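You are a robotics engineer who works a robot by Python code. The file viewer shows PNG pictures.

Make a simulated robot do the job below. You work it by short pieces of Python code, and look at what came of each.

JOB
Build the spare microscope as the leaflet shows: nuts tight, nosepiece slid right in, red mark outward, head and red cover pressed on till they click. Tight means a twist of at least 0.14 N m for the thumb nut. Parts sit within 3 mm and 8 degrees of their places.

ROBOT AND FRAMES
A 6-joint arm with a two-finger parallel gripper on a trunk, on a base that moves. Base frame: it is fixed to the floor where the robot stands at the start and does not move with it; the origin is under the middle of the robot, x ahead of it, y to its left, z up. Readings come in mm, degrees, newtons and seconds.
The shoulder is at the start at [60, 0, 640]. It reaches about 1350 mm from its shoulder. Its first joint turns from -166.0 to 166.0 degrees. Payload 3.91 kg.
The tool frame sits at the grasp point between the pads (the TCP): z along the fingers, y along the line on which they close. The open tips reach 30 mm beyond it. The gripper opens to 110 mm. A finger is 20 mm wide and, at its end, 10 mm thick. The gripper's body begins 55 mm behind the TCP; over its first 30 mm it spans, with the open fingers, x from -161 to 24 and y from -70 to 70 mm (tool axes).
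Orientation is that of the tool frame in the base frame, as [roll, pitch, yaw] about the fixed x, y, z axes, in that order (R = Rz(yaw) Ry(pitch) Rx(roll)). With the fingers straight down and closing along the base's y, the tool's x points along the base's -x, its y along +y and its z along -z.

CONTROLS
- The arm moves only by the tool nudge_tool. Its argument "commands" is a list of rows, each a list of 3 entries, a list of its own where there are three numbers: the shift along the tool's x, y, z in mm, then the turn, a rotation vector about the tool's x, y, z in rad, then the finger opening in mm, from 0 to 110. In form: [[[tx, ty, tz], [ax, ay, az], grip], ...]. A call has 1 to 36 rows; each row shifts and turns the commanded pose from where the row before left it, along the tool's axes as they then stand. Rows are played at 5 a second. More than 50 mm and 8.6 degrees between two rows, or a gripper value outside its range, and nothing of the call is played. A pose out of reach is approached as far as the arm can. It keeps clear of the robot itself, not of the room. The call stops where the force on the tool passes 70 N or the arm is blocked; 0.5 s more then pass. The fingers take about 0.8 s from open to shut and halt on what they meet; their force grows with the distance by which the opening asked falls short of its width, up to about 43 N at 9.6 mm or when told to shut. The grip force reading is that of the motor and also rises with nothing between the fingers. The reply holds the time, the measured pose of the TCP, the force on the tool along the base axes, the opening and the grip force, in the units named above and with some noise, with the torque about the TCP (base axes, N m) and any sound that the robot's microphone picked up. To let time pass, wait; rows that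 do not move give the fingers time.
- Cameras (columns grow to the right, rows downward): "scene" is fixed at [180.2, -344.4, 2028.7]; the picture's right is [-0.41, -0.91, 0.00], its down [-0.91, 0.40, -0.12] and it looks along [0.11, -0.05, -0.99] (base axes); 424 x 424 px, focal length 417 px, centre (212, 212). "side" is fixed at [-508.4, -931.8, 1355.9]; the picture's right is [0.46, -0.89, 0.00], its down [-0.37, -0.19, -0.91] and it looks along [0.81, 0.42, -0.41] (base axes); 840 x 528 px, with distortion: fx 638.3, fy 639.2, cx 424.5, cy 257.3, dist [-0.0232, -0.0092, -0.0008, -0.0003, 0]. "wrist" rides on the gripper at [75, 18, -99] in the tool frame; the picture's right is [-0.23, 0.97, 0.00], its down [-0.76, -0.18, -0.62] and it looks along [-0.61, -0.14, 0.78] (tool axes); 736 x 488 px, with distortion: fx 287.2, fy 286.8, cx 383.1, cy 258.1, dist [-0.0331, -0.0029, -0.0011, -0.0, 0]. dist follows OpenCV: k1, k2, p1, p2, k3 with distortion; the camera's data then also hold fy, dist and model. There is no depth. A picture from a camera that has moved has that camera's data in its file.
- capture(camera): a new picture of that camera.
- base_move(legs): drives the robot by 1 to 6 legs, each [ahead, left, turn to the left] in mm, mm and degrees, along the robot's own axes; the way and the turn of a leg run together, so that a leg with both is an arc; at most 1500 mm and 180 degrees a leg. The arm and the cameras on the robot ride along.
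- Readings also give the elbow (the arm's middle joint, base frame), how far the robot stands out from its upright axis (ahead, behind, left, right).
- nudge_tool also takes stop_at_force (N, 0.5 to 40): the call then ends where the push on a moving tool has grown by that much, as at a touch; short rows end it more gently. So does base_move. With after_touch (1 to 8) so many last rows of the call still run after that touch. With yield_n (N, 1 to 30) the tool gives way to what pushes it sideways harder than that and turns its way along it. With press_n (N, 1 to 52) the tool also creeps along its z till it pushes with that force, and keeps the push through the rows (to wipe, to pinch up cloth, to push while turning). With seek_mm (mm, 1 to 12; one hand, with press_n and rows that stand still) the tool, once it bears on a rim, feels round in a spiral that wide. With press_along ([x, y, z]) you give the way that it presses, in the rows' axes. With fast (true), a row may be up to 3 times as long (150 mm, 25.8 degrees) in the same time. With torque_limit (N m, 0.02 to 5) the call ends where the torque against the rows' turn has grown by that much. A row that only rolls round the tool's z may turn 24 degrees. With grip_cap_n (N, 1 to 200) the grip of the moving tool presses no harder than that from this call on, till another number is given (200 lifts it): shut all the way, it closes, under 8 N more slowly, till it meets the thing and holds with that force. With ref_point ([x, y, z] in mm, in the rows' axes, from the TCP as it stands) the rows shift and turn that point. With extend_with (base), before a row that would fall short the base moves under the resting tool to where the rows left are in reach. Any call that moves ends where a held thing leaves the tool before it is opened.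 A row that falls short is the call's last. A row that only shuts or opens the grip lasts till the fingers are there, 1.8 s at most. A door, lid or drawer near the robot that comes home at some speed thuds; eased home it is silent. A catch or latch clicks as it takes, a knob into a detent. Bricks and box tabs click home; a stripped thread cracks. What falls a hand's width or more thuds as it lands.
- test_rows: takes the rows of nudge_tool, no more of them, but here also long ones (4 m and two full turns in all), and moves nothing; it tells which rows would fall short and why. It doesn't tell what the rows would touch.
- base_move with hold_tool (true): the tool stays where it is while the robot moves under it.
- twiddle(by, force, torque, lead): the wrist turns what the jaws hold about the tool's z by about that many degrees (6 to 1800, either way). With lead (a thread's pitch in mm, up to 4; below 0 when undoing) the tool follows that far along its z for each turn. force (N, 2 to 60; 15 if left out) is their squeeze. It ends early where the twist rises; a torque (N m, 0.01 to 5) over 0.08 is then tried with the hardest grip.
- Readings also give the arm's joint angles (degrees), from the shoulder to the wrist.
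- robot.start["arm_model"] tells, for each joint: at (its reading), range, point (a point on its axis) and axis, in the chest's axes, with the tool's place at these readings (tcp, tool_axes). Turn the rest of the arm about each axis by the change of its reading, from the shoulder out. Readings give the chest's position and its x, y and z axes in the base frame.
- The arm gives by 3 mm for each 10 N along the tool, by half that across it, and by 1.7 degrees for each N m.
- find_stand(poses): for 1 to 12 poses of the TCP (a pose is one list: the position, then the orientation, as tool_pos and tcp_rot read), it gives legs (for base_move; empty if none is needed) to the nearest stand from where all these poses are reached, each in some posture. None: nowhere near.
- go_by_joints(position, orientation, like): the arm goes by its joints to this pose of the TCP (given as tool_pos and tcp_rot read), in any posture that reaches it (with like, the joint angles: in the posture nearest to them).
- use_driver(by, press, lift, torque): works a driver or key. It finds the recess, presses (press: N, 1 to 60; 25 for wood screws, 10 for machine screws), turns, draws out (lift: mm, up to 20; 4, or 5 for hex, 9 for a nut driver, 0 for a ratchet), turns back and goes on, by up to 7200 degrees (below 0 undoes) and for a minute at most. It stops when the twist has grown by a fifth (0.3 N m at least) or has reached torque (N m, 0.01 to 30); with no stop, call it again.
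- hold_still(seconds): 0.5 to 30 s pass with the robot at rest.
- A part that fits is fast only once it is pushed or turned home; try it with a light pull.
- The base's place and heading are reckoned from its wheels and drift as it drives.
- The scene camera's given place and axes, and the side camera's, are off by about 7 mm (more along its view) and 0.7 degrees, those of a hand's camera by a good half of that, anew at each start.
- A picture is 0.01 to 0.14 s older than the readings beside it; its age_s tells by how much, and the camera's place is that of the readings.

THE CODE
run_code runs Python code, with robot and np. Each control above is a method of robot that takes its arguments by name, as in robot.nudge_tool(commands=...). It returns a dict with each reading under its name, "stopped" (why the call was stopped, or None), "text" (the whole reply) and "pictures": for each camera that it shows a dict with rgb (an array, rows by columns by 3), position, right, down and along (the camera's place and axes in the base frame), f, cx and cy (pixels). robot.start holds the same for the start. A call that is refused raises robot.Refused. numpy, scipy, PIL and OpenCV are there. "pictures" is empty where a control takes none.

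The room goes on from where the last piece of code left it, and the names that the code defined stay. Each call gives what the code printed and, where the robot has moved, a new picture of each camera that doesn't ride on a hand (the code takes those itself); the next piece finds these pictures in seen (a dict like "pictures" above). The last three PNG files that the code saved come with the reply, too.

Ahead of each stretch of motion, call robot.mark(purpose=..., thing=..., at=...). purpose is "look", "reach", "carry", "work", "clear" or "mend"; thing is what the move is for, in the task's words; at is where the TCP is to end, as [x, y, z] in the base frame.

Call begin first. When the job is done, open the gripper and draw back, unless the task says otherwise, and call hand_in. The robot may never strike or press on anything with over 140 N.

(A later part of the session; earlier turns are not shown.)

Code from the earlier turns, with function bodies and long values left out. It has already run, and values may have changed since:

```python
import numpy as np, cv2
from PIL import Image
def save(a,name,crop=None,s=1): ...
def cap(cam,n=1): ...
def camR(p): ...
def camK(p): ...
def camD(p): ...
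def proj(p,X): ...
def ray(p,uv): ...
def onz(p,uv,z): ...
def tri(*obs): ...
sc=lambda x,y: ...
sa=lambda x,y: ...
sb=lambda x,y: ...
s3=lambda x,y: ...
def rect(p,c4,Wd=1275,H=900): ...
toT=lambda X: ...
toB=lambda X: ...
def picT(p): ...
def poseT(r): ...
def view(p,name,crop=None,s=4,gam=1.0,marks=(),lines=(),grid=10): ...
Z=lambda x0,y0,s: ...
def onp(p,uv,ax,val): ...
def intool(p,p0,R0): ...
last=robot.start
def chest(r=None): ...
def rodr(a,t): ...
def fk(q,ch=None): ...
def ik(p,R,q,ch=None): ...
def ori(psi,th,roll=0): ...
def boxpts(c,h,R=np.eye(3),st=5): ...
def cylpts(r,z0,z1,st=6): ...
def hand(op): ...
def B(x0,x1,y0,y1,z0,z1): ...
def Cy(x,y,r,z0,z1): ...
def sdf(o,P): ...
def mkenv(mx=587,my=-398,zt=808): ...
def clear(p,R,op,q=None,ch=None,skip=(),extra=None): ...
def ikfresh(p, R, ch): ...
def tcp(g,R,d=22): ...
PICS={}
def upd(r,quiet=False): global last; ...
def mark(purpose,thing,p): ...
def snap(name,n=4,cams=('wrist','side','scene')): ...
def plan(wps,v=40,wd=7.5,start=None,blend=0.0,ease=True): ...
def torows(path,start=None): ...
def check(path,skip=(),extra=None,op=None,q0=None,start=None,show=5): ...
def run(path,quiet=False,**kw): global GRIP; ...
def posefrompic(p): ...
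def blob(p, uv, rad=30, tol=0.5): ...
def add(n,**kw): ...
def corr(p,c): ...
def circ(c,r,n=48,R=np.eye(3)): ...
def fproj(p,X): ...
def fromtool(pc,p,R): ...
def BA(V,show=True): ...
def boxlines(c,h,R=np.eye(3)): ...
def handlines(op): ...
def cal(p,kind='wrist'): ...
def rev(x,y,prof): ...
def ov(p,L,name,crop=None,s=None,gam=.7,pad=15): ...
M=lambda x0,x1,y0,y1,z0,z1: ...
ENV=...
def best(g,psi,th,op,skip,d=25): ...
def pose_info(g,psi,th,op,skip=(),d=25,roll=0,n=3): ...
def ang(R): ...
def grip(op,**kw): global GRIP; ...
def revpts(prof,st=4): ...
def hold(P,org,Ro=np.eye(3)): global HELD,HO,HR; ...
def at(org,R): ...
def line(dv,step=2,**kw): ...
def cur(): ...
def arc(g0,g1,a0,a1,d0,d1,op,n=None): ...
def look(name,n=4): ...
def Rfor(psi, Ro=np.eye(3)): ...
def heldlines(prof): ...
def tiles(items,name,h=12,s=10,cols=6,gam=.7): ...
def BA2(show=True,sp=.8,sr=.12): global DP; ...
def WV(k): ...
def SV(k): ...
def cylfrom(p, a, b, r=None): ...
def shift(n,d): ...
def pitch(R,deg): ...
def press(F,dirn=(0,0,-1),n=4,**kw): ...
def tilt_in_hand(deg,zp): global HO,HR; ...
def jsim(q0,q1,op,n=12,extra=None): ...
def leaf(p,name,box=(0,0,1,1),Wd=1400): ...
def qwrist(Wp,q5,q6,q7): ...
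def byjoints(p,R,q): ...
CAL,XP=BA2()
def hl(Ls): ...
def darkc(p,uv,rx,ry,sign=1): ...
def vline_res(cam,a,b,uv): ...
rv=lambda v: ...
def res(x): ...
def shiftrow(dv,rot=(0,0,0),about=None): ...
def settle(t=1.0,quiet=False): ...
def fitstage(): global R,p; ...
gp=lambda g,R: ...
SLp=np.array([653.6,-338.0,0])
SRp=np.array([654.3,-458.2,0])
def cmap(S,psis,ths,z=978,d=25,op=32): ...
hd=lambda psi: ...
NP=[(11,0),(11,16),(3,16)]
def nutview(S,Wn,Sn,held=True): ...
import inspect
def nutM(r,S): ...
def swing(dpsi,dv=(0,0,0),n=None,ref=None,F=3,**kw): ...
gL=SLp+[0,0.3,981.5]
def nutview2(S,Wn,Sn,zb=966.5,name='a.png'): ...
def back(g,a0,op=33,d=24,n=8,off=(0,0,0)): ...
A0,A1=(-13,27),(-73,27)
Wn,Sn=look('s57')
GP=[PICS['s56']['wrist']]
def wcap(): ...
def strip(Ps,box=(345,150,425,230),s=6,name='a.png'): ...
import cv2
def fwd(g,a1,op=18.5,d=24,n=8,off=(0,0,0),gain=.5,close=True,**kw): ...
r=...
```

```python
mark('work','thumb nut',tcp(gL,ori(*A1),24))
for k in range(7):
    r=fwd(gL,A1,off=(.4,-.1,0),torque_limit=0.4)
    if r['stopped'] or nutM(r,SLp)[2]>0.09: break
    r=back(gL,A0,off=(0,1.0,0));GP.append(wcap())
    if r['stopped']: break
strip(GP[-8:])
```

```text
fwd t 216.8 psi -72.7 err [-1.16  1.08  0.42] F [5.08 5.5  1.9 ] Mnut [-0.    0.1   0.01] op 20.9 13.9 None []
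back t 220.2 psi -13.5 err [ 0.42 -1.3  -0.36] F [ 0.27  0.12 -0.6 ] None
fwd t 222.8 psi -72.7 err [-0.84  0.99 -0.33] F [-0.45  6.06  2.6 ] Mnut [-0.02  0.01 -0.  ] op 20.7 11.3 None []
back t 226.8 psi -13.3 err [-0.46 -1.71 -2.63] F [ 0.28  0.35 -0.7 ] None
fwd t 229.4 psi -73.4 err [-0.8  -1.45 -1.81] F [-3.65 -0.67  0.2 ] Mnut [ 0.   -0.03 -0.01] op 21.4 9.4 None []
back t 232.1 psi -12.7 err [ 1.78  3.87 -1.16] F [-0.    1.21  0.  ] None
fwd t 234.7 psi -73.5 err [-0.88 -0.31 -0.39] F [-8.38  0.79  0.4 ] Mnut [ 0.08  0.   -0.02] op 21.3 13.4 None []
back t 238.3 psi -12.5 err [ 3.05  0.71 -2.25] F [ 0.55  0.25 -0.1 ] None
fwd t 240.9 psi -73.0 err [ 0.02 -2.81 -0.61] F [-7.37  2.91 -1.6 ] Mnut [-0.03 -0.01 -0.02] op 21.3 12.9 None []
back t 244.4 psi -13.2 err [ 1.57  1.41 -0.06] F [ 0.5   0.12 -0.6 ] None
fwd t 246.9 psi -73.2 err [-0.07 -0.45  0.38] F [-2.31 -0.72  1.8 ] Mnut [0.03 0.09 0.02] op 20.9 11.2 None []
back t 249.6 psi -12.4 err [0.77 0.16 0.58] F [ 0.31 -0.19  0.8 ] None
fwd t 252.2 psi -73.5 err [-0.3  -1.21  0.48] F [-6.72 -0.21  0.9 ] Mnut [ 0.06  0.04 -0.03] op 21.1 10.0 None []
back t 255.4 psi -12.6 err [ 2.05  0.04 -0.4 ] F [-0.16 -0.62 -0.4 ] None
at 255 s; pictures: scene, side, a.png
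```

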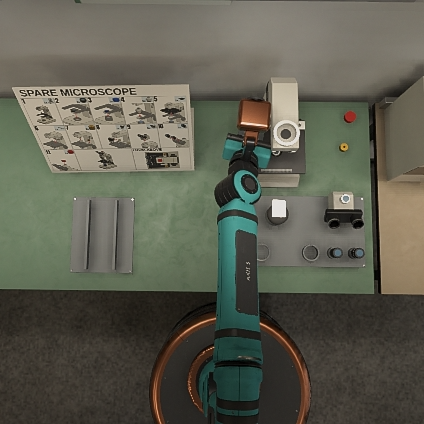

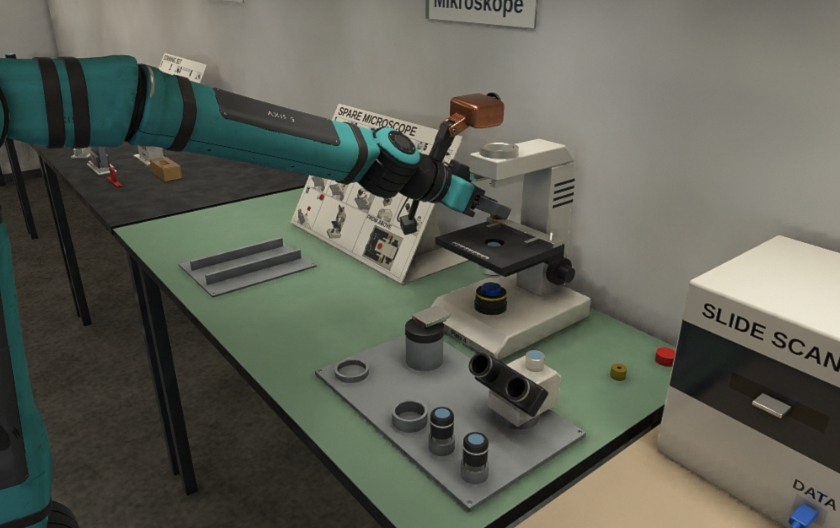

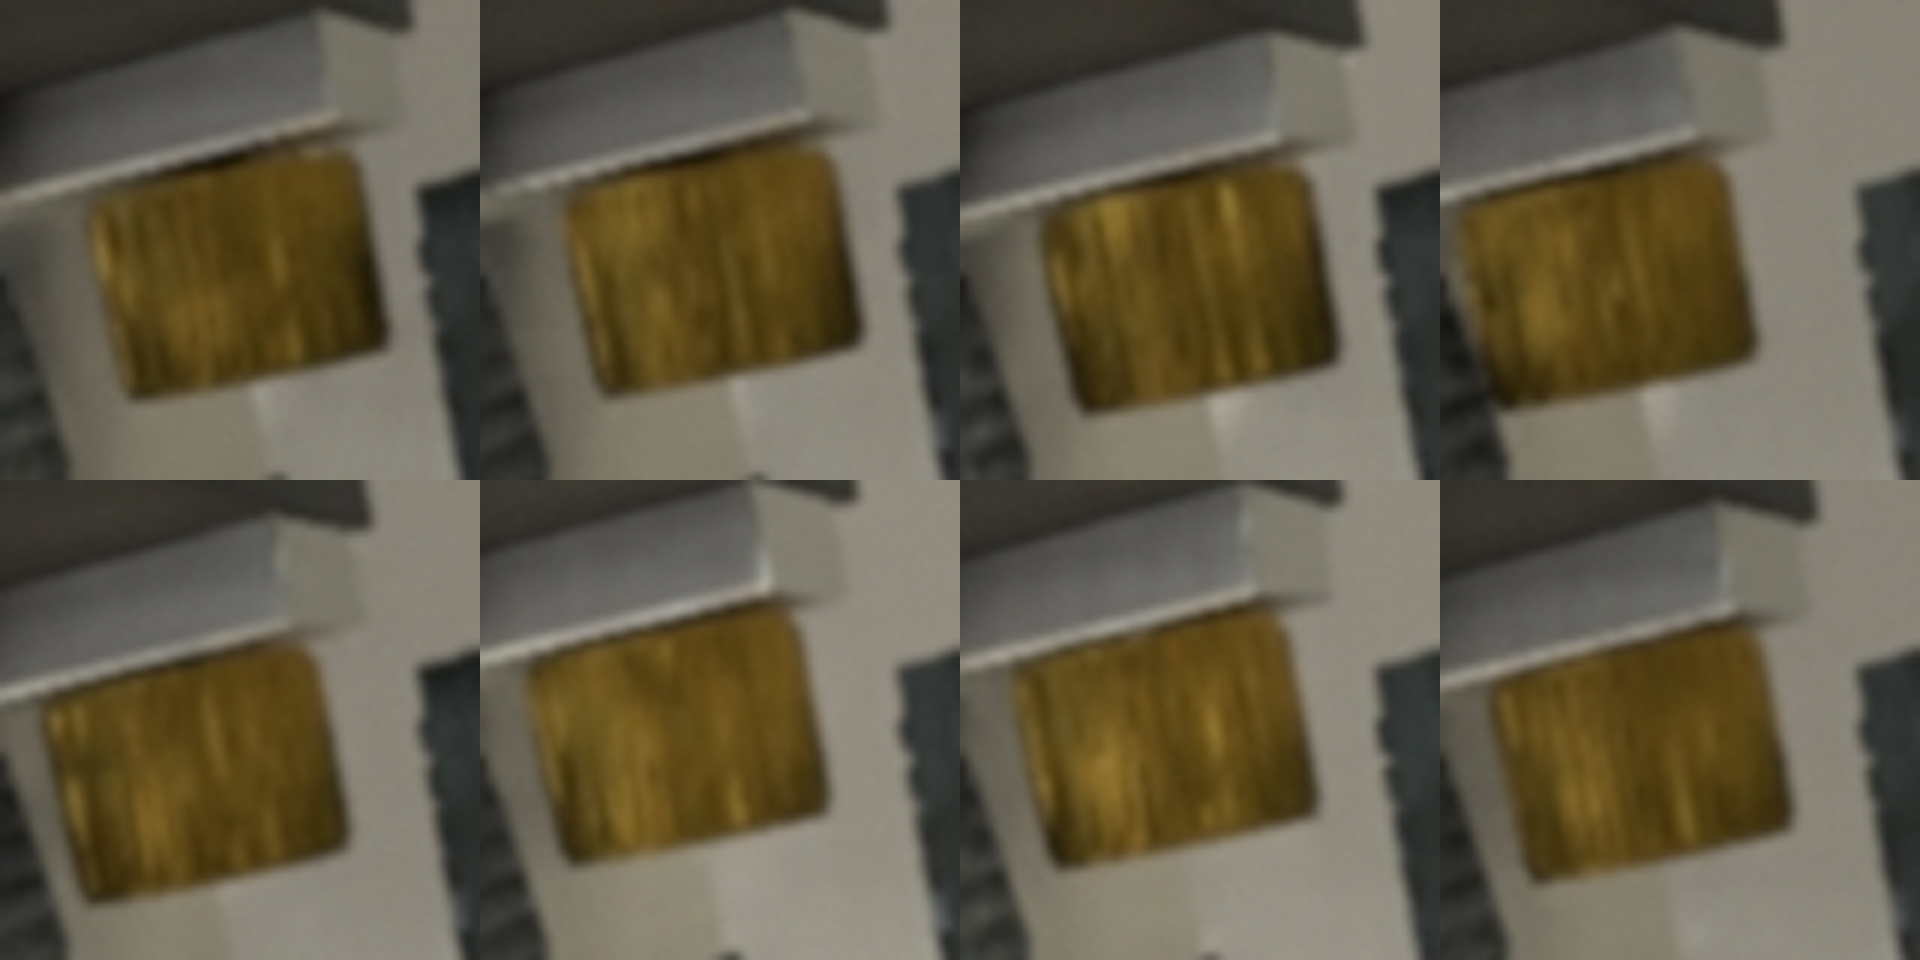

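```python
mark('work','thumb nut',tcp(gL,ori(*A1),24))
r=fwd(gL,A1,op=17.5,off=(.2,-.1,0),torque_limit=0.35)
if not(r['stopped'] or nutM(r,SLp)[2]>0.14):
    r=back(gL-[0,0,.7],(-20,27),off=(0,.6,0),n=7);GP.append(wcap())
strip(GP[-4:])
```

```text
fwd t 257.9 psi -73.0 err [-2.13 -0.42 -0.32] F [-2.88 -0.43  0.9 ] Mnut [0.03 0.09 0.  ] op 21.2 17.1 None []
back t 260.1 psi -20.1 err [2.66 0.18 0.59] F [-0.04  0.09 -0.6 ] None
at 260 s; pictures: scene, side, a.png
```

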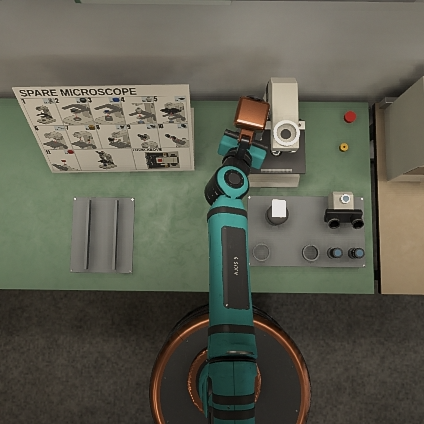

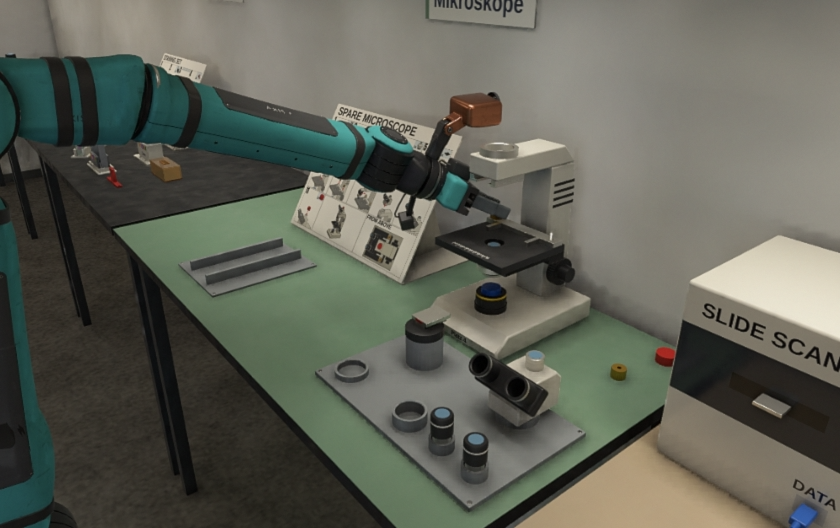

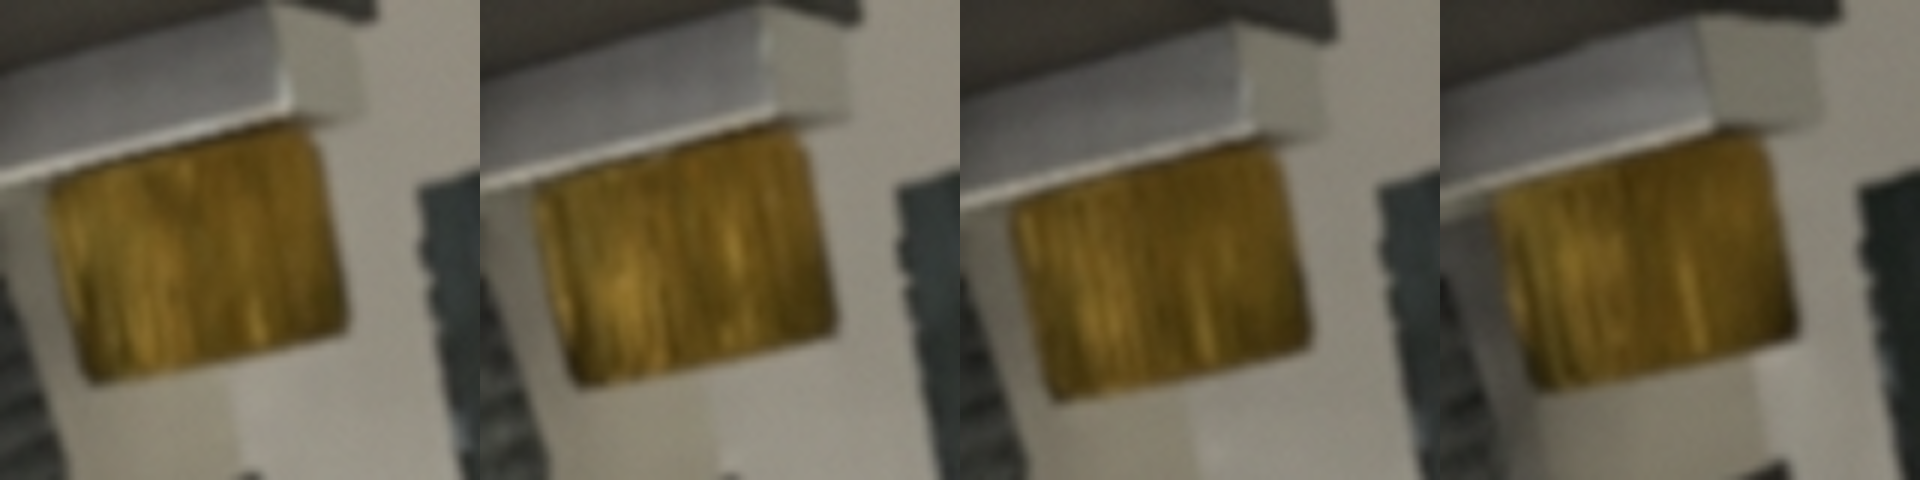

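```python
mark('work','thumb nut',tcp(gL,ori(*A1),24))
r=fwd(gL,A1,op=17.5,n=11,off=(.0,-.1,0),torque_limit=0.3)
print(r['text'])
GP.append(wcap());strip(GP[-4:])
```

```text
fwd t 263.1 psi -73.1 err [-0.78 -2.91 -0.15] F [-6.09 -2.55  2.5 ] Mnut [ 0.02  0.13 -0.01] op 20.9 15.9 None []
t: 263.1
tool_pos: [455.7, -559.4, 992.1]
tcp_rot: [-179.3, 63.4, 83.0]
ft_force: [-6.6, 0.2, 2.5]
moment: [0.03, 0.23, -0.13]
opening: 20.9
gripper_force: 15.9
joint angles: [13.1, 14.5, 0.0, 92.5, -65.8, 77.7, 103.0]
elbow: [-43.8, -255.9, 1201.9]
joints allow a turn about the tool's z of: [70.0, -270.0]
robot x, y, heading: [-293.2, -209.7, -0.2]
stands out: [831.0, 305.0, 305.0, 382.0]
chest position: [-231.8, -211.6, 639.9]
chest axes: [[1.0, -0.0013, -0.0036], [0.0013, 1.0, 0.0008], [0.0036, -0.0008, 1.0]]
at 263 s; pictures: scene, side, a.png
```

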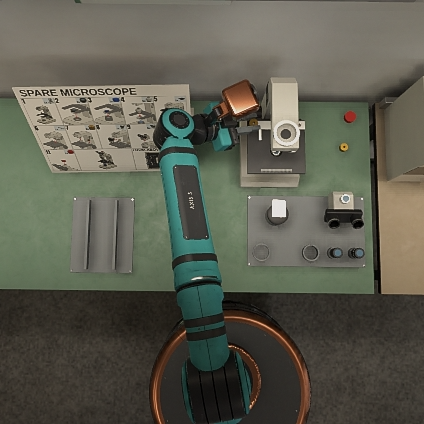

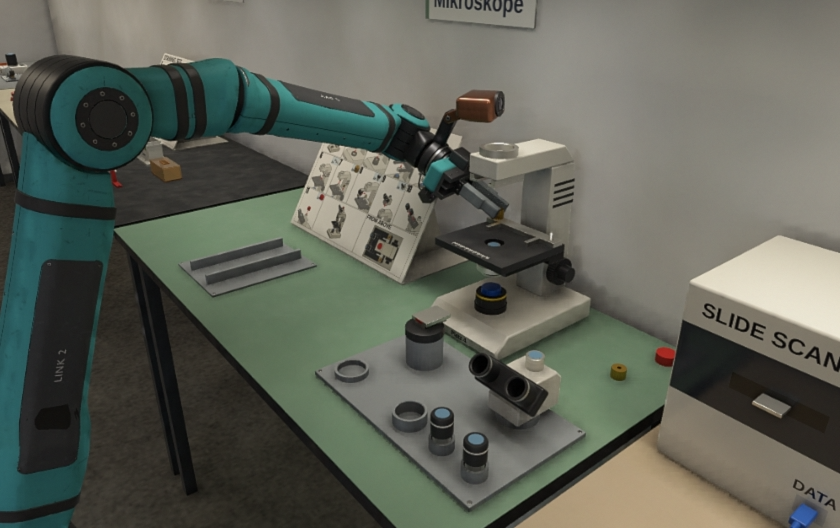

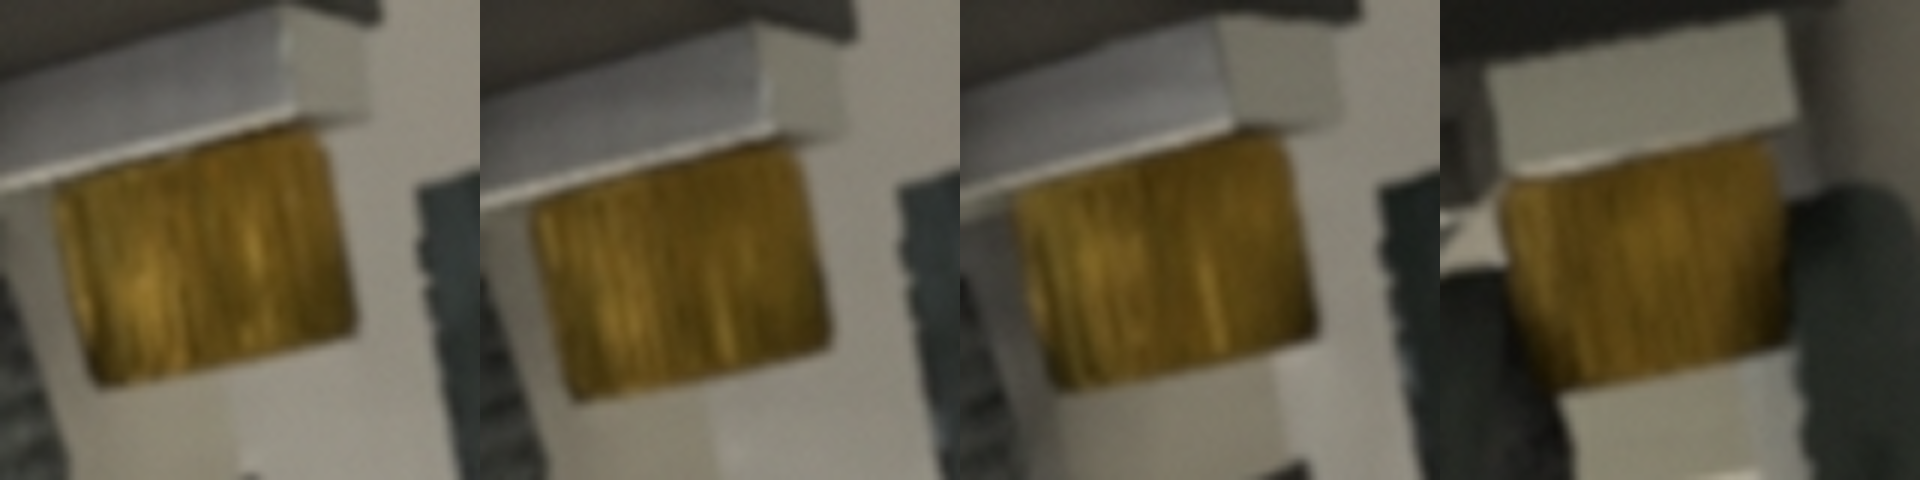

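```python
from scipy import ndimage as ndi
def nutunwrap(P):
    im=np.asarray(P['rgb']).astype(float);sub=im[150:235,335:425]
    m=(sub[...,0]-sub[...,2])/(sub[...,0]+1)>0.5;m=ndi.binary_opening(m,iterations=1);lab,n=ndi.label(m);m=lab==np.argmax(np.bincount(lab.ravel())[1:])+1
    m=ndi.binary_fill_holes(m);ys,xs=np.nonzero(m);a=np.radians(-12.5);u=np.array([np.cos(a),np.sin(a)]);v=np.array([-u[1],u[0]])
    c=np.array([xs.mean()+335,ys.mean()+150]);U=(np.c_[xs+335,ys+150]-c)@u;V=(np.c_[xs+335,ys+150]-c)@v
    top=np.percentile(V,99)
    ph=np.radians(np.arange(-70,71,1.0));rr=22.3*np.sin(ph)/(1-0.078*np.cos(ph));vv=top-np.arange(3,28,.5)
    X=c[0]+rr[None]*u[0]+vv[:,None]*v[0];Y=c[1]+rr[None]*u[1]+vv[:,None]*v[1]
    T=np.log(ndi.map_coordinates(im[...,:2].mean(2),[Y,X],order=3)+1)
    return T
UT=np.array([nutunwrap(P) for P in GP]);mean=np.median(UT[:-1],0);D=UT-mean;D-=ndi.gaussian_filter(D,(0,0,10))
def rotest(a,b):
    sc=[]
    for s in range(-90,91):
        x=a[:,max(0,-s)+5:136-max(0,s)];y=b[:,max(0,s)+5:136-max(0,-s)];sc.append(np.corrcoef(x.ravel(),y.ravel())[0,1])
    i=np.argmax(sc);return int(i-90),round(float(sc[i]),2)
print([rotest(D[i],D[i+1]) for i in range(len(D)-1)])
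Image.fromarray(np.clip(128+600*np.vstack(list(D[-8:])),0,255).astype(np.uint8)).resize((141*5,400*3),Image.BICUBIC).save('a.png')
```

```text
[(85, 0.32), (-84, 0.31), (7, 0.51), (3, 0.35), (-73, 0.3), (-11, 0.43), (78, 0.41), (-16, 0.35), (-84, 0.23), (-78, 0.35), (17, 0.31), (-59, 0.37), (-74, 0.36), (80, 0.48), (-88, 0.6), (-54, 0.32), (2, 0.49), (80, 0.28)]
at 263 s; pictures: a.png
```

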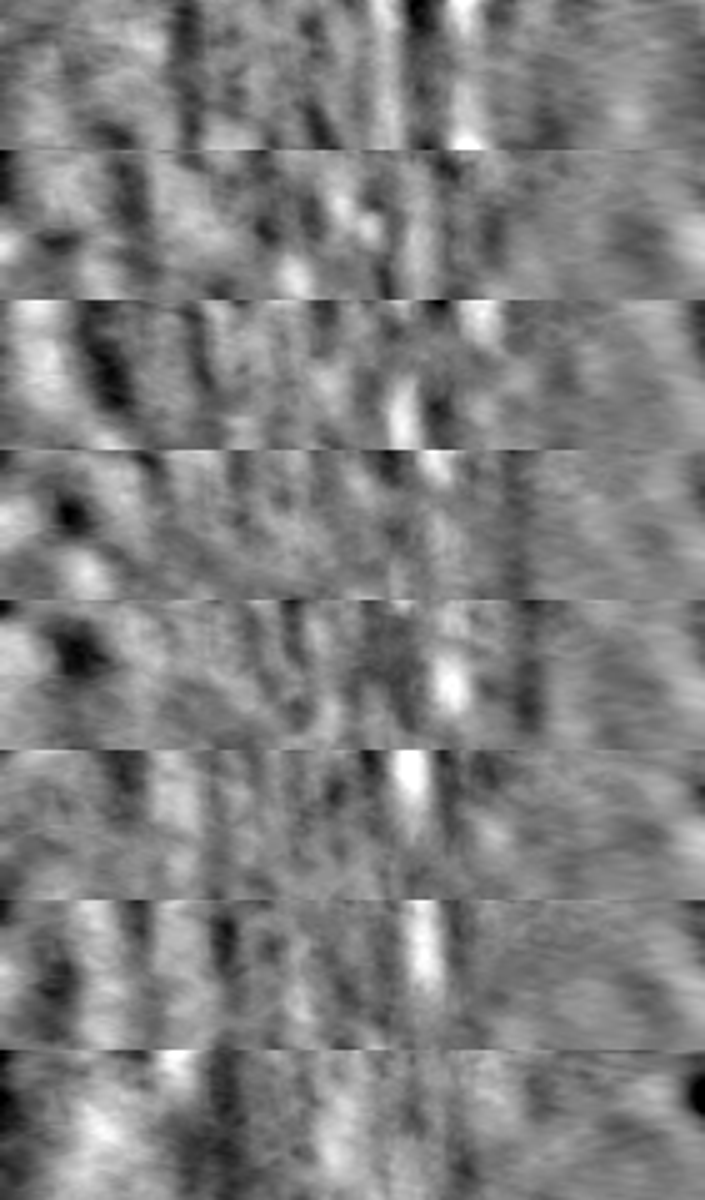

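```python
def nuth(P,show=False):
    im=np.asarray(P['rgb']).astype(float);Yl=(im[...,0]-im[...,2])/(im[...,0]+1);sub=Yl[150:235,335:425]
    m=ndi.binary_opening(sub>0.5);lab,n=ndi.label(m);m=ndi.binary_fill_holes(lab==np.argmax(np.bincount(lab.ravel())[1:])+1)
    ys,xs=np.nonzero(m);a=np.radians(-12.5);u=np.array([np.cos(a),np.sin(a)]);v=np.array([-u[1],u[0]]);c=np.array([xs.mean()+335,ys.mean()+150])
    vv=np.arange(-45,26,.1);uu=np.arange(-10,11,1.)
    g=ndi.map_coordinates(im[...,1],[c[1]+uu[None]*u[1]+vv[:,None]*v[1],c[0]+uu[None]*u[0]+vv[:,None]*v[0]],order=3).mean(1)
    dg=np.gradient(g)
    def cen(w,lo,hi):
        s=(vv>lo)&(vv<hi);i=np.argmax(np.where(s,w,-1e9));s=np.abs(vv-vv[i])<1.6;ww=np.clip(w[s]-w[i]*.4,0,None);return (vv[s]*ww).sum()/ww.sum()
    top=cen(dg,10,24);bot=cen(dg,-42,-26);ridge=cen(g-ndi.gaussian_filter1d(g,20),-26,-13)
    return round((top-ridge)/2.08,2),round((top-bot)/2.08,2)
for i,P in enumerate(GP): print(i,nuth(P))
```

```text
0 (np.float64(20.42), np.float64(28.46))
1 (np.float64(20.2), np.float64(28.29))
2 (np.float64(20.08), np.float64(28.19))
3 (np.float64(20.08), np.float64(28.23))
4 (np.float64(19.89), np.float64(28.02))
5 (np.float64(19.49), np.float64(27.42))
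6 (np.float64(19.5), np.float64(27.59))
7 (np.float64(19.56), np.float64(27.68))
8 (np.float64(19.12), np.float64(27.1))
9 (np.float64(19.14), np.float64(27.25))
10 (np.float64(19.03), np.float64(27.08))
11 (np.float64(18.83), np.float64(26.89))
12 (np.float64(18.72), np.float64(26.78))
13 (np.float64(18.88), np.float64(27.12))
14 (np.float64(18.74), np.float64(26.98))
15 (np.float64(18.63), np.float64(26.9))
16 (np.float64(18.35), np.float64(26.49))
17 (np.float64(18.42), np.float64(26.92))
18 (np.float64(18.29), np.float64(26.99))
at 263 s; pictures: none, as the robot has not moved
```

```python
mark('work','thumb nut',tcp(gL,ori(-50,27),24))
r=back(gL-[0,0,1.2],(-22,27),off=(-.6,0,0),n=7);GP.append(wcap())
r=grip(13);G1=wcap()
p,R=cur();ref=R.T@(SLp+[0,0,975]-p)
r=swing(-24,n=8,ref=ref,F=0,torque_limit=0.25);print(nutM(r,SLp))
G2=wcap();strip([GP[-3],GP[-1],G1,G2])
```

```text
back t 266.9 psi -22.0 err [ 1.66  0.17 -1.26] F [ 0.04 -0.09 -0.2 ] None
t 267.4 p [ 635.78 -329.73  990.9 ] psi -21.7 th 26.9 y [0.373, 0.928, 0.008] F [-2.44 -1.88 -0.2 ] M [ 0.08  0.02 -0.01] op 20.3 34.1 q [ 22   1 109 -69  23  79] stop: None
    ['mean force: [-1.22, -0.44, -0.27]', "joints allow a turn about the tool's z of: [90.0, -250.0]"]
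t 269.5 p [ 639.14 -323.59  990.5 ] psi -45.9 th 26.5 y [0.718, 0.696, 0.002] F [ 2.19 -2.63  2.6 ] M [-0.09  0.13  0.  ] op 20.3 33.6 q [ 16   6 104 -72  50  94] stop: None
    ["joints allow a turn about the tool's z of: [70.0, -260.0]"]
[-0.01  0.21  0.01]
at 269 s; pictures: scene, side, a.png
```

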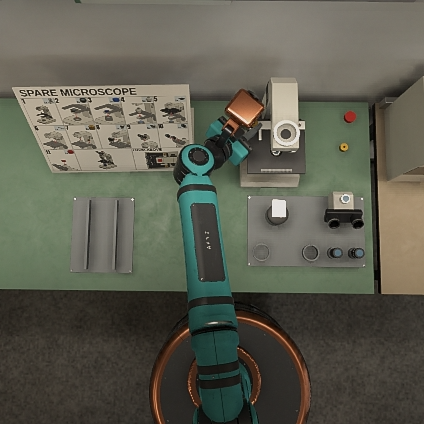

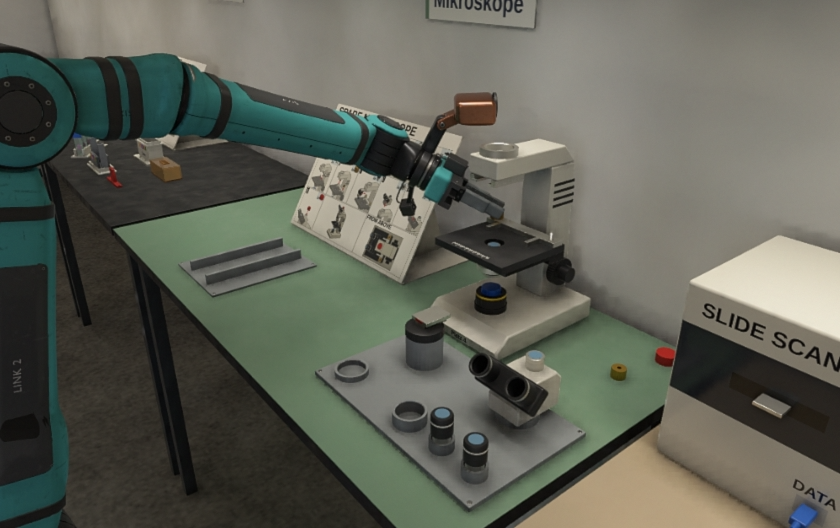

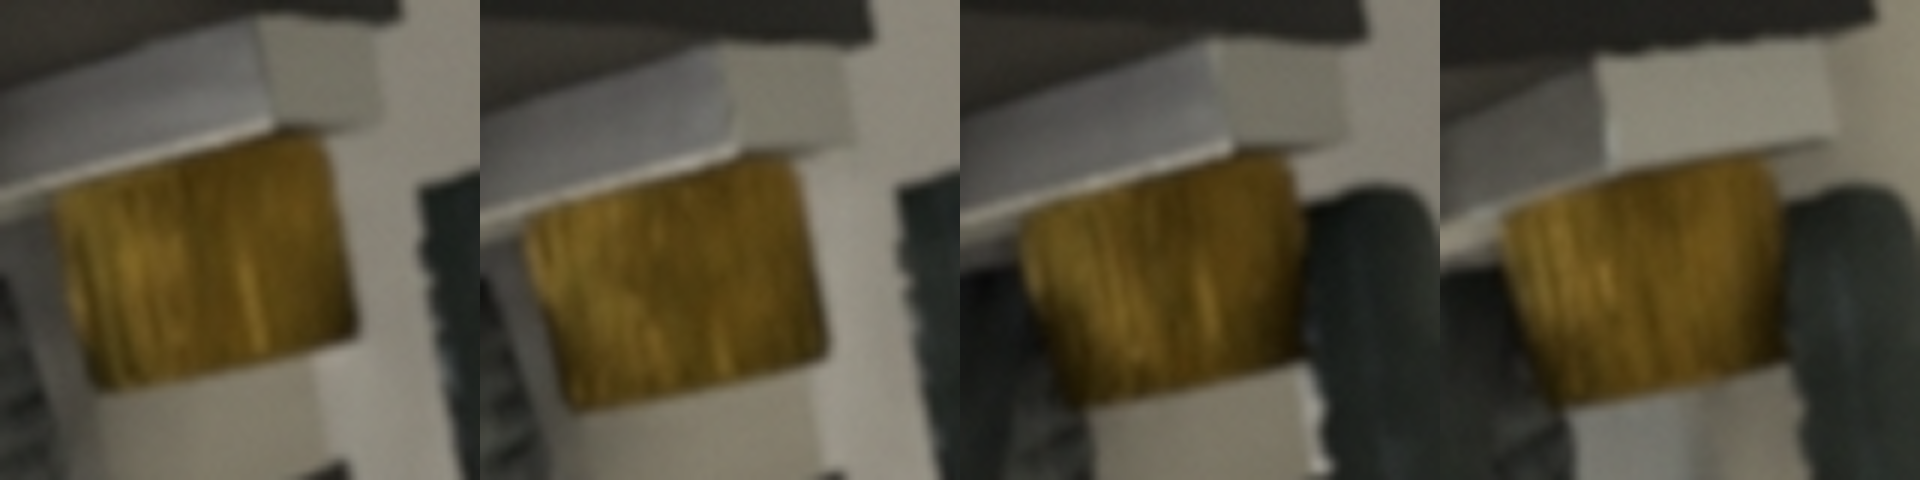

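```python
mark('work','thumb nut',tcp(gL,ori(*A1),24))
p,R=cur();ref=R.T@(SLp+[0,0,975]-p)
r=swing(-27,n=6,ref=ref,F=0,torque_limit=0.25);print(nutM(r,SLp))
if not(r['stopped'] or nutM(r,SLp)[2]>0.06):
    r=back(gL-[0,0,.7],A0,off=(-.8,.6,0));GP.append(wcap())
    r=grip(13)
    p,R=cur();ref=R.T@(SLp+[0,0,975]-p)
    r=swing(-60,n=12,ref=ref,F=0,torque_limit=0.25);print(nutM(r,SLp))
strip(GP[-3:]+[wcap()])
```

```text
t 271.1 p [ 647.07 -319.53  989.7 ] psi -73.3 th 26.7 y [0.958, 0.287, 0.0] F [-6.44 -3.71  0.8 ] M [ 0.02  0.27 -0.12] op 20.7 33.5 q [ 13  14  92 -65  78 103] stop: None
    ["joints allow a turn about the tool's z of: [70.0, -270.0]"]
[0.09 0.18 0.02]
back t 274.6 psi -12.7 err [-0.26  2.77 -0.68] F [-0.24 -0.44 -0.1 ] None
t 275.1 p [ 631.48 -332.35  992.6 ] psi -12.5 th 26.8 y [0.219, 0.976, 0.004] F [-0.3  -5.85 -0.9 ] M [-0.06  0.02 -0.1 ] op 20.8 33.8 q [ 25   0 110 -58  13  63] stop: None
    ['mean force: [-1.8, -3.0, -0.51]', "joints allow a turn about the tool's z of: [110.0, -240.0]"]
t 278.0 p [ 647.58 -317.76  991.1 ] psi -73.3 th 26.7 y [0.957, 0.29, -0.006] F [-13.36  -9.27   0.1 ] M [-0.06  0.23 -0.24] op 20.5 34.5 q [ 13  14  92 -66  78 103] stop: None
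    ["joints allow a turn about the tool's z of: [70.0, -270.0]"]
[0.1  0.01 0.09]
at 278 s; pictures: scene, side, a.png
```

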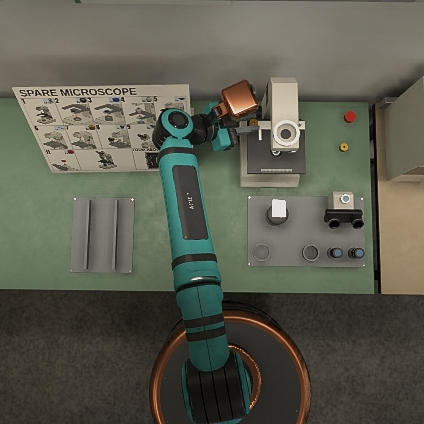

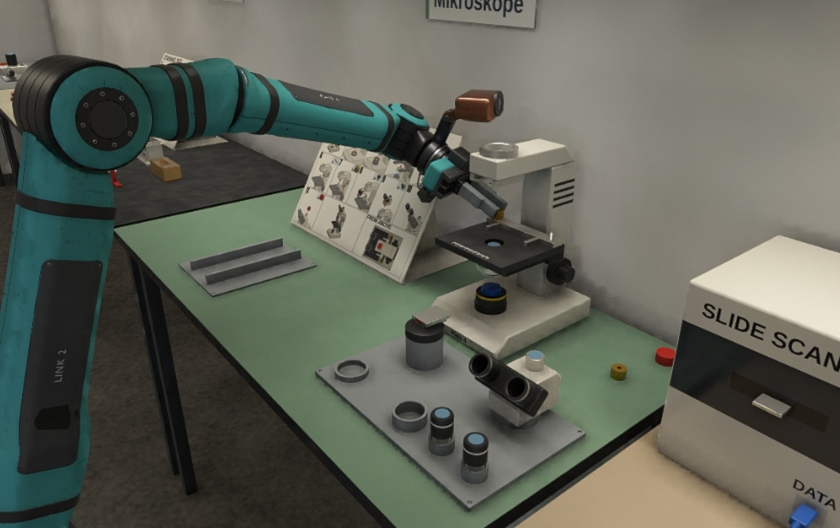

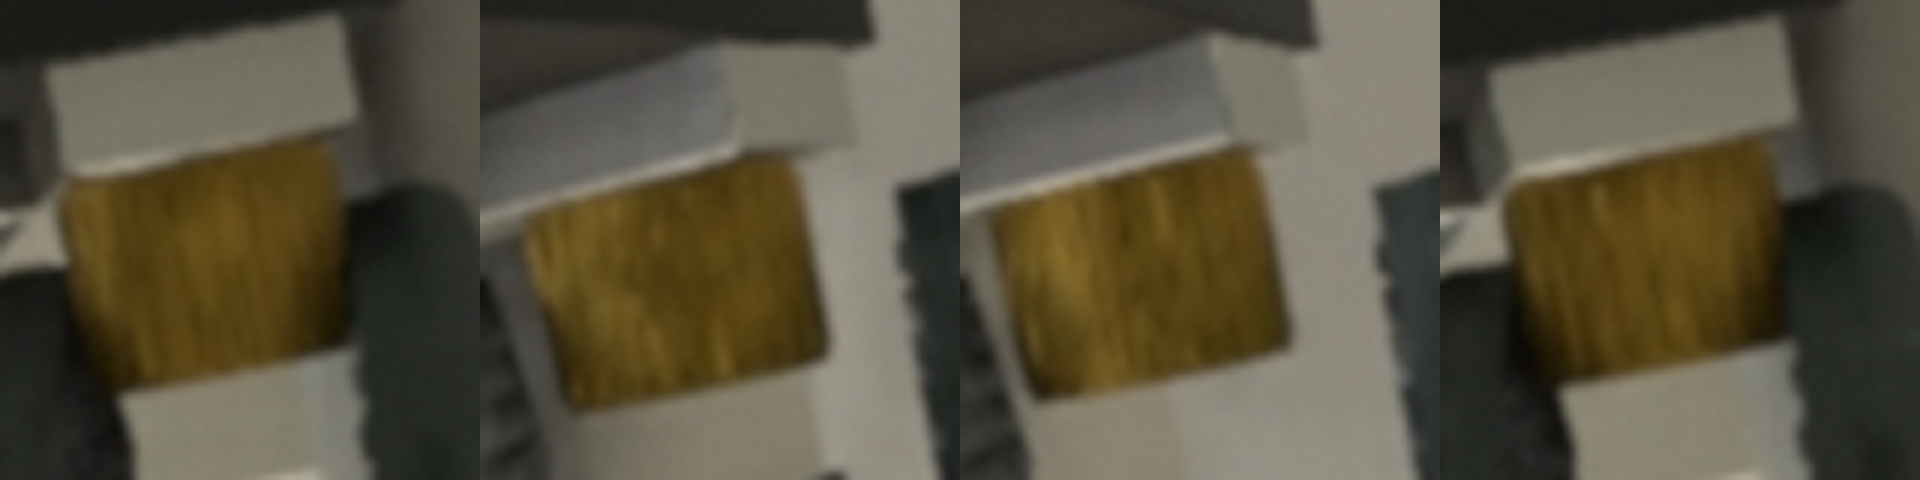

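```python
def tighten(S,psi_end,step=15,goal=0.2,lim=0.3,n=4):
    r=last
    while ang(cur()[1])[0]>psi_end+3:
        p,R=cur();ref=R.T@(S+[0,0,975]-p);F=np.array(toT(r['ft_force']));dv=np.clip(F*0.12,-1.5,1.5)*[1,1,0]
        r=swing(max(-step,psi_end-ang(R)[0]),dv,n=n,ref=ref,F=0,torque_limit=lim);m=nutM(r,S);print('   Mnut',m)
        if r['stopped'] or m[2]>goal: return True
    return False
mark('work','thumb nut',tcp(gL,ori(-50,27),24))
r=back(gL-[0,0,.7],(-18,27),off=(-1.2,-1,0),n=7);GP.append(wcap())
r=grip(13)
ok=tighten(SLp,-73)
strip(GP[-3:]+[wcap()])
```

```text
back t 281.7 psi -17.5 err [ 1.48  2.02 -0.55] F [ 0.33 -0.73 -0.9 ] None
t 282.3 p [ 633.78 -331.85  991.6 ] psi -17.5 th 26.6 y [0.303, 0.953, 0.005] F [-0.67 -6.24  3.  ] M [ 0.02  0.02 -0.04] op 20.4 34.7 q [ 23   1 110 -67  18  74] stop: None
    ['mean force: [-2.78, -2.44, -0.08]', "joints allow a turn about the tool's z of: [100.0, -250.0]"]
t 283.7 p [ 636.41 -326.04  991.8 ] psi -32.3 th 26.5 y [0.535, 0.845, 0.002] F [-0.75 -5.84 -0.2 ] M [-0.06  0.09  0.1 ] op 20.4 35.2 q [ 19   3 107 -72  35  88] stop: None
    ["joints allow a turn about the tool's z of: [80.0, -260.0]"]
   Mnut [0.04 0.07 0.21]
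at 284 s; pictures: scene, side, a.png
```

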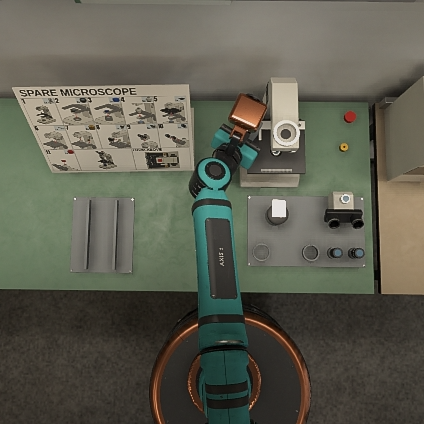

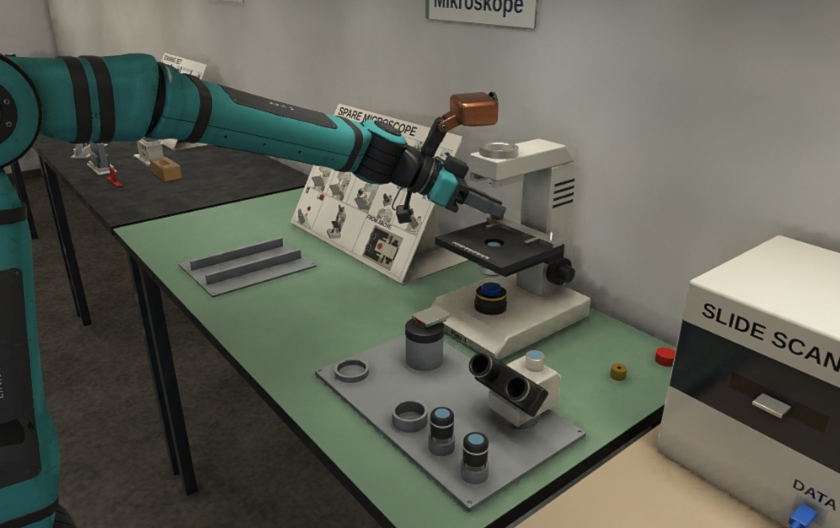

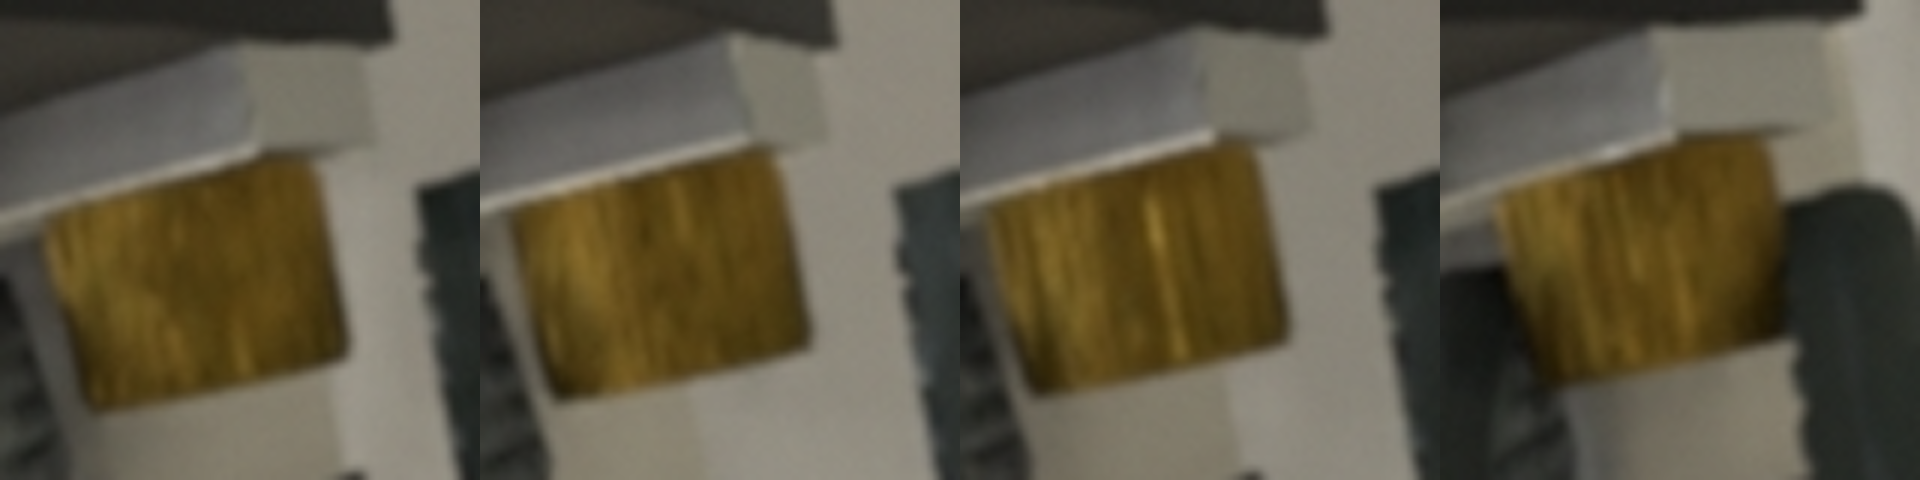

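```python
ms=[nutM(robot.capture(camera='wrist'),SLp) if 'moment' in robot.capture(camera='wrist') else None for _ in range(1)]
print(ms)
r=settle(0.5);print(nutM(r,SLp))
N2=np.array([640.1,-619.1,815.])
for psi in (0,15,30,45,60,75):
    for th in (34,40):
        pose_info(N2,psi,th,45,skip=('nut2',('fing','table')))
cmap(SRp,list(range(4,116,6)),[22,26,30,34,38,42,50],z=981,d=24)
print(XP['nut2'],NP)
```

```text
[None]
t 284.2 p [ 636.5 -326.   991.8] psi -32.4 th 26.5 y [0.536, 0.844, 0.002] F [-1.55 -5.76 -0.6 ] M [-0.07  0.03 -0.01] op 20.4 35.2 q [ 19   3 107 -72  35  88] stop: None
    ['mean force: [-3.31, -4.78, -0.02]']
[ 0.03 -0.    0.11]
0 34 [[55, 13, 110, 81, 25, -97], [55, 13, 110, -99, -25, 83]] [(-28.3, 'cambr', 'head'), (-26.6, 'cam', 'head'), (-10.4, 'wrist', 'headT')]
0 40 [[54, 13, 108, 62, 25, -79], [54, 13, 108, -118, -25, 101]] [(-28.0, 'cambr', 'head'), (-25.8, 'cam', 'head'), (-0.9, 'cambr', 'headT')]
15 34 [[58, 16, 107, 74, 40, -102], [58, 16, 107, -106, -40, 78]] [(-3.7, 'cam', 'head'), (1.9, 'cam', 'tray'), (2.1, 'flange', 'head')]
15 40 [[57, 16, 104, 63, 40, -91], [57, 16, 104, -117, -40, 89]] [(-3.9, 'cam', 'head'), (14.1, 'cambr', 'head'), (14.6, 'flange', 'head')]
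30 34 [[60, 19, 101, 68, 55, -106], [60, 19, 101, -112, -55, 74]] [(4.2, 'cam', 'tray'), (7.9, 'cam', 'table'), (9.9, 'body', 'head')]
30 40 [[59, 19, 99, 60, 53, -99], [59, 19, 99, -120, -53, 81]] [(15.6, 'body', 'head'), (20.3, 'cam', 'tray'), (23.8, 'fore', 'scanner')]
45 34 [[61, 24, 95, 62, 68, -111], [61, 24, 95, -118, -68, 69]] [(-14.6, 'wrist', 'scanner'), (-7.2, 'fore', 'scanner'), (-4.8, 'flange', 'scanner')]
45 40 [[60, 23, 94, 56, 66, -106], [60, 23, 94, -124, -66, 74]] [(-18.0, 'wrist', 'scanner'), (-16.9, 'fore', 'scanner'), (-1.7, 'flange', 'scanner')]
60 34 [[61, 28, 88, 57, 81, -115], [61, 28, 88, -123, -81, 65]] [(-52.2, 'wrist', 'scanner'), (-46.7, 'fore', 'scanner'), (-29.8, 'flange', 'scanner')]
60 40 [[60, 27, 87, 51, 79, -112], [60, 27, 87, -129, -79, 68]] [(-56.4, 'wrist', 'scanner'), (-54.0, 'fore', 'scanner'), (-22.1, 'flange', 'scanner')]
75 34 [[60, 33, 80, 51, 93, -121], [60, 33, 80, -129, -93, 59]] [(-93.3, 'wrist', 'scanner'), (-92.7, 'fore', 'scanner'), (-42.8, 'flange', 'scanner')]
75 40 [[59, 32, 80, 46, 90, -119], [59, 32, 80, -134, -90, 61]] [(-91.3, 'fore', 'scanner'), (-84.3, 'wrist', 'scanner'), (-33.9, 'flange', 'scanner')]
             4        10        16        22        28        34        40        46        52        58        64        70        76        82        88        94       100       106       112
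 22   13co/to   16co/to   16ca/st   18ca/st   26fi/fo   26fi/fo   26fi/fo   26fi/fo   26fi/fo   26fi/fo   26fi/fo   26fi/fo   26fi/fo   24fi/co   22fi/co   19fi/co   17fi/co!  14fi/co!   4fo/wa!
 26    6bo/ra    8bo/ra   11bo/ra   18bo/ra   25bo/ra   26fi/fo   26fi/fo   26fi/fo   26fi/fo   26fi/fo   26fi/fo   26fi/fo   25fi/co   24fi/co   21fi/co   19fi/co   16fi/co!  14fi/co!   7fo/wa!
 30   -1bo/ra    0bo/ra    4bo/ra   13bo/ra   20bo/ra   26fi/fo   26fi/fo   26fi/fo   26fi/fo   26fi/fo   26fi/fo   26fi/fo   25fi/co   23fi/co   21fi/co   18fi/co   16fi/co   13fi/co!   9fo/wa!
 34   -5bo/ra   -5bo/ra    0bo/ra    8bo/ra   16bo/ra   22bo/ra   26fi/fo   26fi/fo   26fi/fo   26fi/fo   26fi/fo   26fi/fo   25fi/co   23fi/co   21fi/co   18fi/co   15fi/co   13fi/co!  11fi/co!
 38   -6bo/ra   -6bo/ra   -1bo/ra    5bo/ra   12bo/ra   18bo/ra   25bo/ra   26fi/fo   26fi/fo   26fi/fo   26fi/fo   26fi/fo   24fi/co   22fi/co   20fi/co   18fi/co   15fi/co   13fi/co!  11fi/co!
 42  -11bo/ov  -10bo/ov   -3bo/ra    1bo/ra    8bo/ra   14bo/ra   20bo/ra   26fi/fo   26fi/fo   26fi/fo   26fi/fo   26fi/co   24fi/co   22fi/co   20fi/co   17fi/co   15fi/co   13fi/co   11fi/co!
 50  -13bo/ov  -13bo/ov   -8bo/ov   -3bo/ra    1bo/ra    6bo/ra   12bo/ra   19bo/ra   25co/ov   25co/ov   25co/ov   24co/to   20co/to   18co/to   16co/to   15co/to   14fi/co   12fi/co   11fi/co 
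[ 640.27 -619.25  814.96] [(11, 0), (11, 16), (3, 16)]
at 284 s; pictures: scene, side
```

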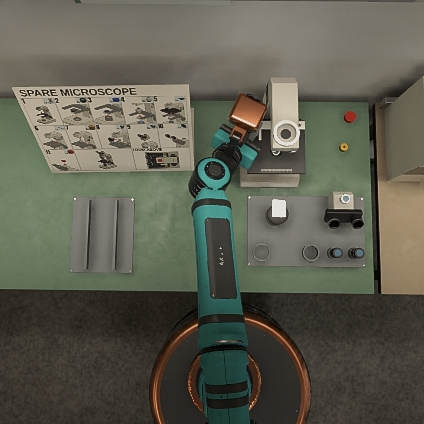

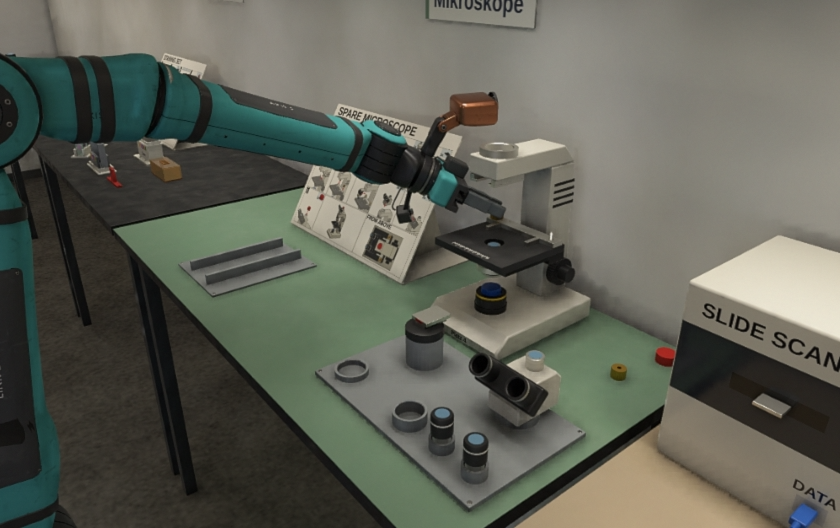

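```python
ENV['nutL']=Cy(SLp[0],SLp[1],11,964,981) if len(inspect.signature(Cy).parameters)==5 else None
for psi in (22,25,28):
    for th in (40,43,46):
        pose_info(N2,psi,th,42,skip=('nut2',('fing','table')),d=24)
p,R=cur()
Rn=ori(27,43);pn=tcp(N2+[0,0,1],Rn,24)
W=[(p,R,34)]+plan([(p-R[:,2]*35+[0,0,6],R,34,22),(np.array([520,-330,1035.]),ori(-24,42),38),(np.array([490,-440,1035.]),ori(-8,50),42),(np.array([570,-600,985.]),ori(18,46),42),(pn+[-8,-4,50],Rn,42,35)],v=45,blend=.8)
W=[(a,b,max(c,34)) for a,b,c in W]
check(W,skip=('nutL','studL'),show=8)
```

```text
22 40 [[58, 17, 102, 62, 46, -95], [58, 17, 102, -118, -46, 85]] [(13.8, 'cam', 'head'), (16.3, 'body', 'head'), (18.5, 'cam', 'tray')]
22 43 [[57, 17, 101, 57, 46, -91], [57, 17, 101, -123, -46, 89]] [(13.4, 'cam', 'head'), (21.1, 'body', 'head'), (24.9, 'cam', 'bino')]
22 46 [[57, 18, 100, 52, 46, -86], [57, 18, 100, -128, -46, 94]] [(12.9, 'cam', 'head'), (24.1, 'cam', 'bino'), (26.9, 'body', 'head')]
25 40 [[58, 18, 101, 61, 49, -97], [58, 18, 101, -119, -49, 83]] [(15.9, 'body', 'head'), (18.6, 'cam', 'tray'), (21.4, 'cam', 'head')]
25 43 [[58, 18, 100, 56, 49, -92], [58, 18, 100, -124, -49, 88]] [(20.7, 'body', 'head'), (21.0, 'cam', 'head'), (26.7, 'cam', 'tray')]
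25 46 [[57, 18, 99, 52, 49, -88], [57, 18, 99, -128, -49, 92]] [(20.4, 'cam', 'head'), (26.5, 'body', 'head'), (28.0, 'cam', 'bino')]
28 40 [[59, 19, 100, 60, 52, -98], [59, 19, 100, -120, -52, 82]] [(15.9, 'body', 'head'), (18.8, 'cam', 'tray'), (24.3, 'cam', 'table')]
28 43 [[58, 19, 99, 56, 51, -94], [58, 19, 99, -124, -51, 86]] [(20.6, 'body', 'head'), (25.9, 'fore', 'scanner'), (26.9, 'cam', 'tray')]
28 46 [[58, 19, 98, 51, 51, -90], [58, 19, 98, -129, -51, 90]] [(23.5, 'fore', 'scanner'), (26.3, 'body', 'head'), (28.0, 'cam', 'head')]
rows 17 qmin [ 18.  -9.  97. -72.  35. -89.] qmax [ 59.  16. 110.  53.  54.  88.] end [ 59.  16.  97.  53.  54. -89.] maxstep 21.0 
  clear [(5.1, 0, 'fing', 'barS'), (5.1, 0, 'fing', 'clipL'), (12.9, 0, 'fing', 'stageS'), (26.0, 16, 'body', 'scanner'), (26.1, 0, 'fing', 'forkB'), (26.2, 0, 'fing', 'forkL'), (26.7, 0, 'fing', 'column'), (28.4, 16, 'cam', 'bino')]
at 284 s; pictures: none, as the robot has not moved
```

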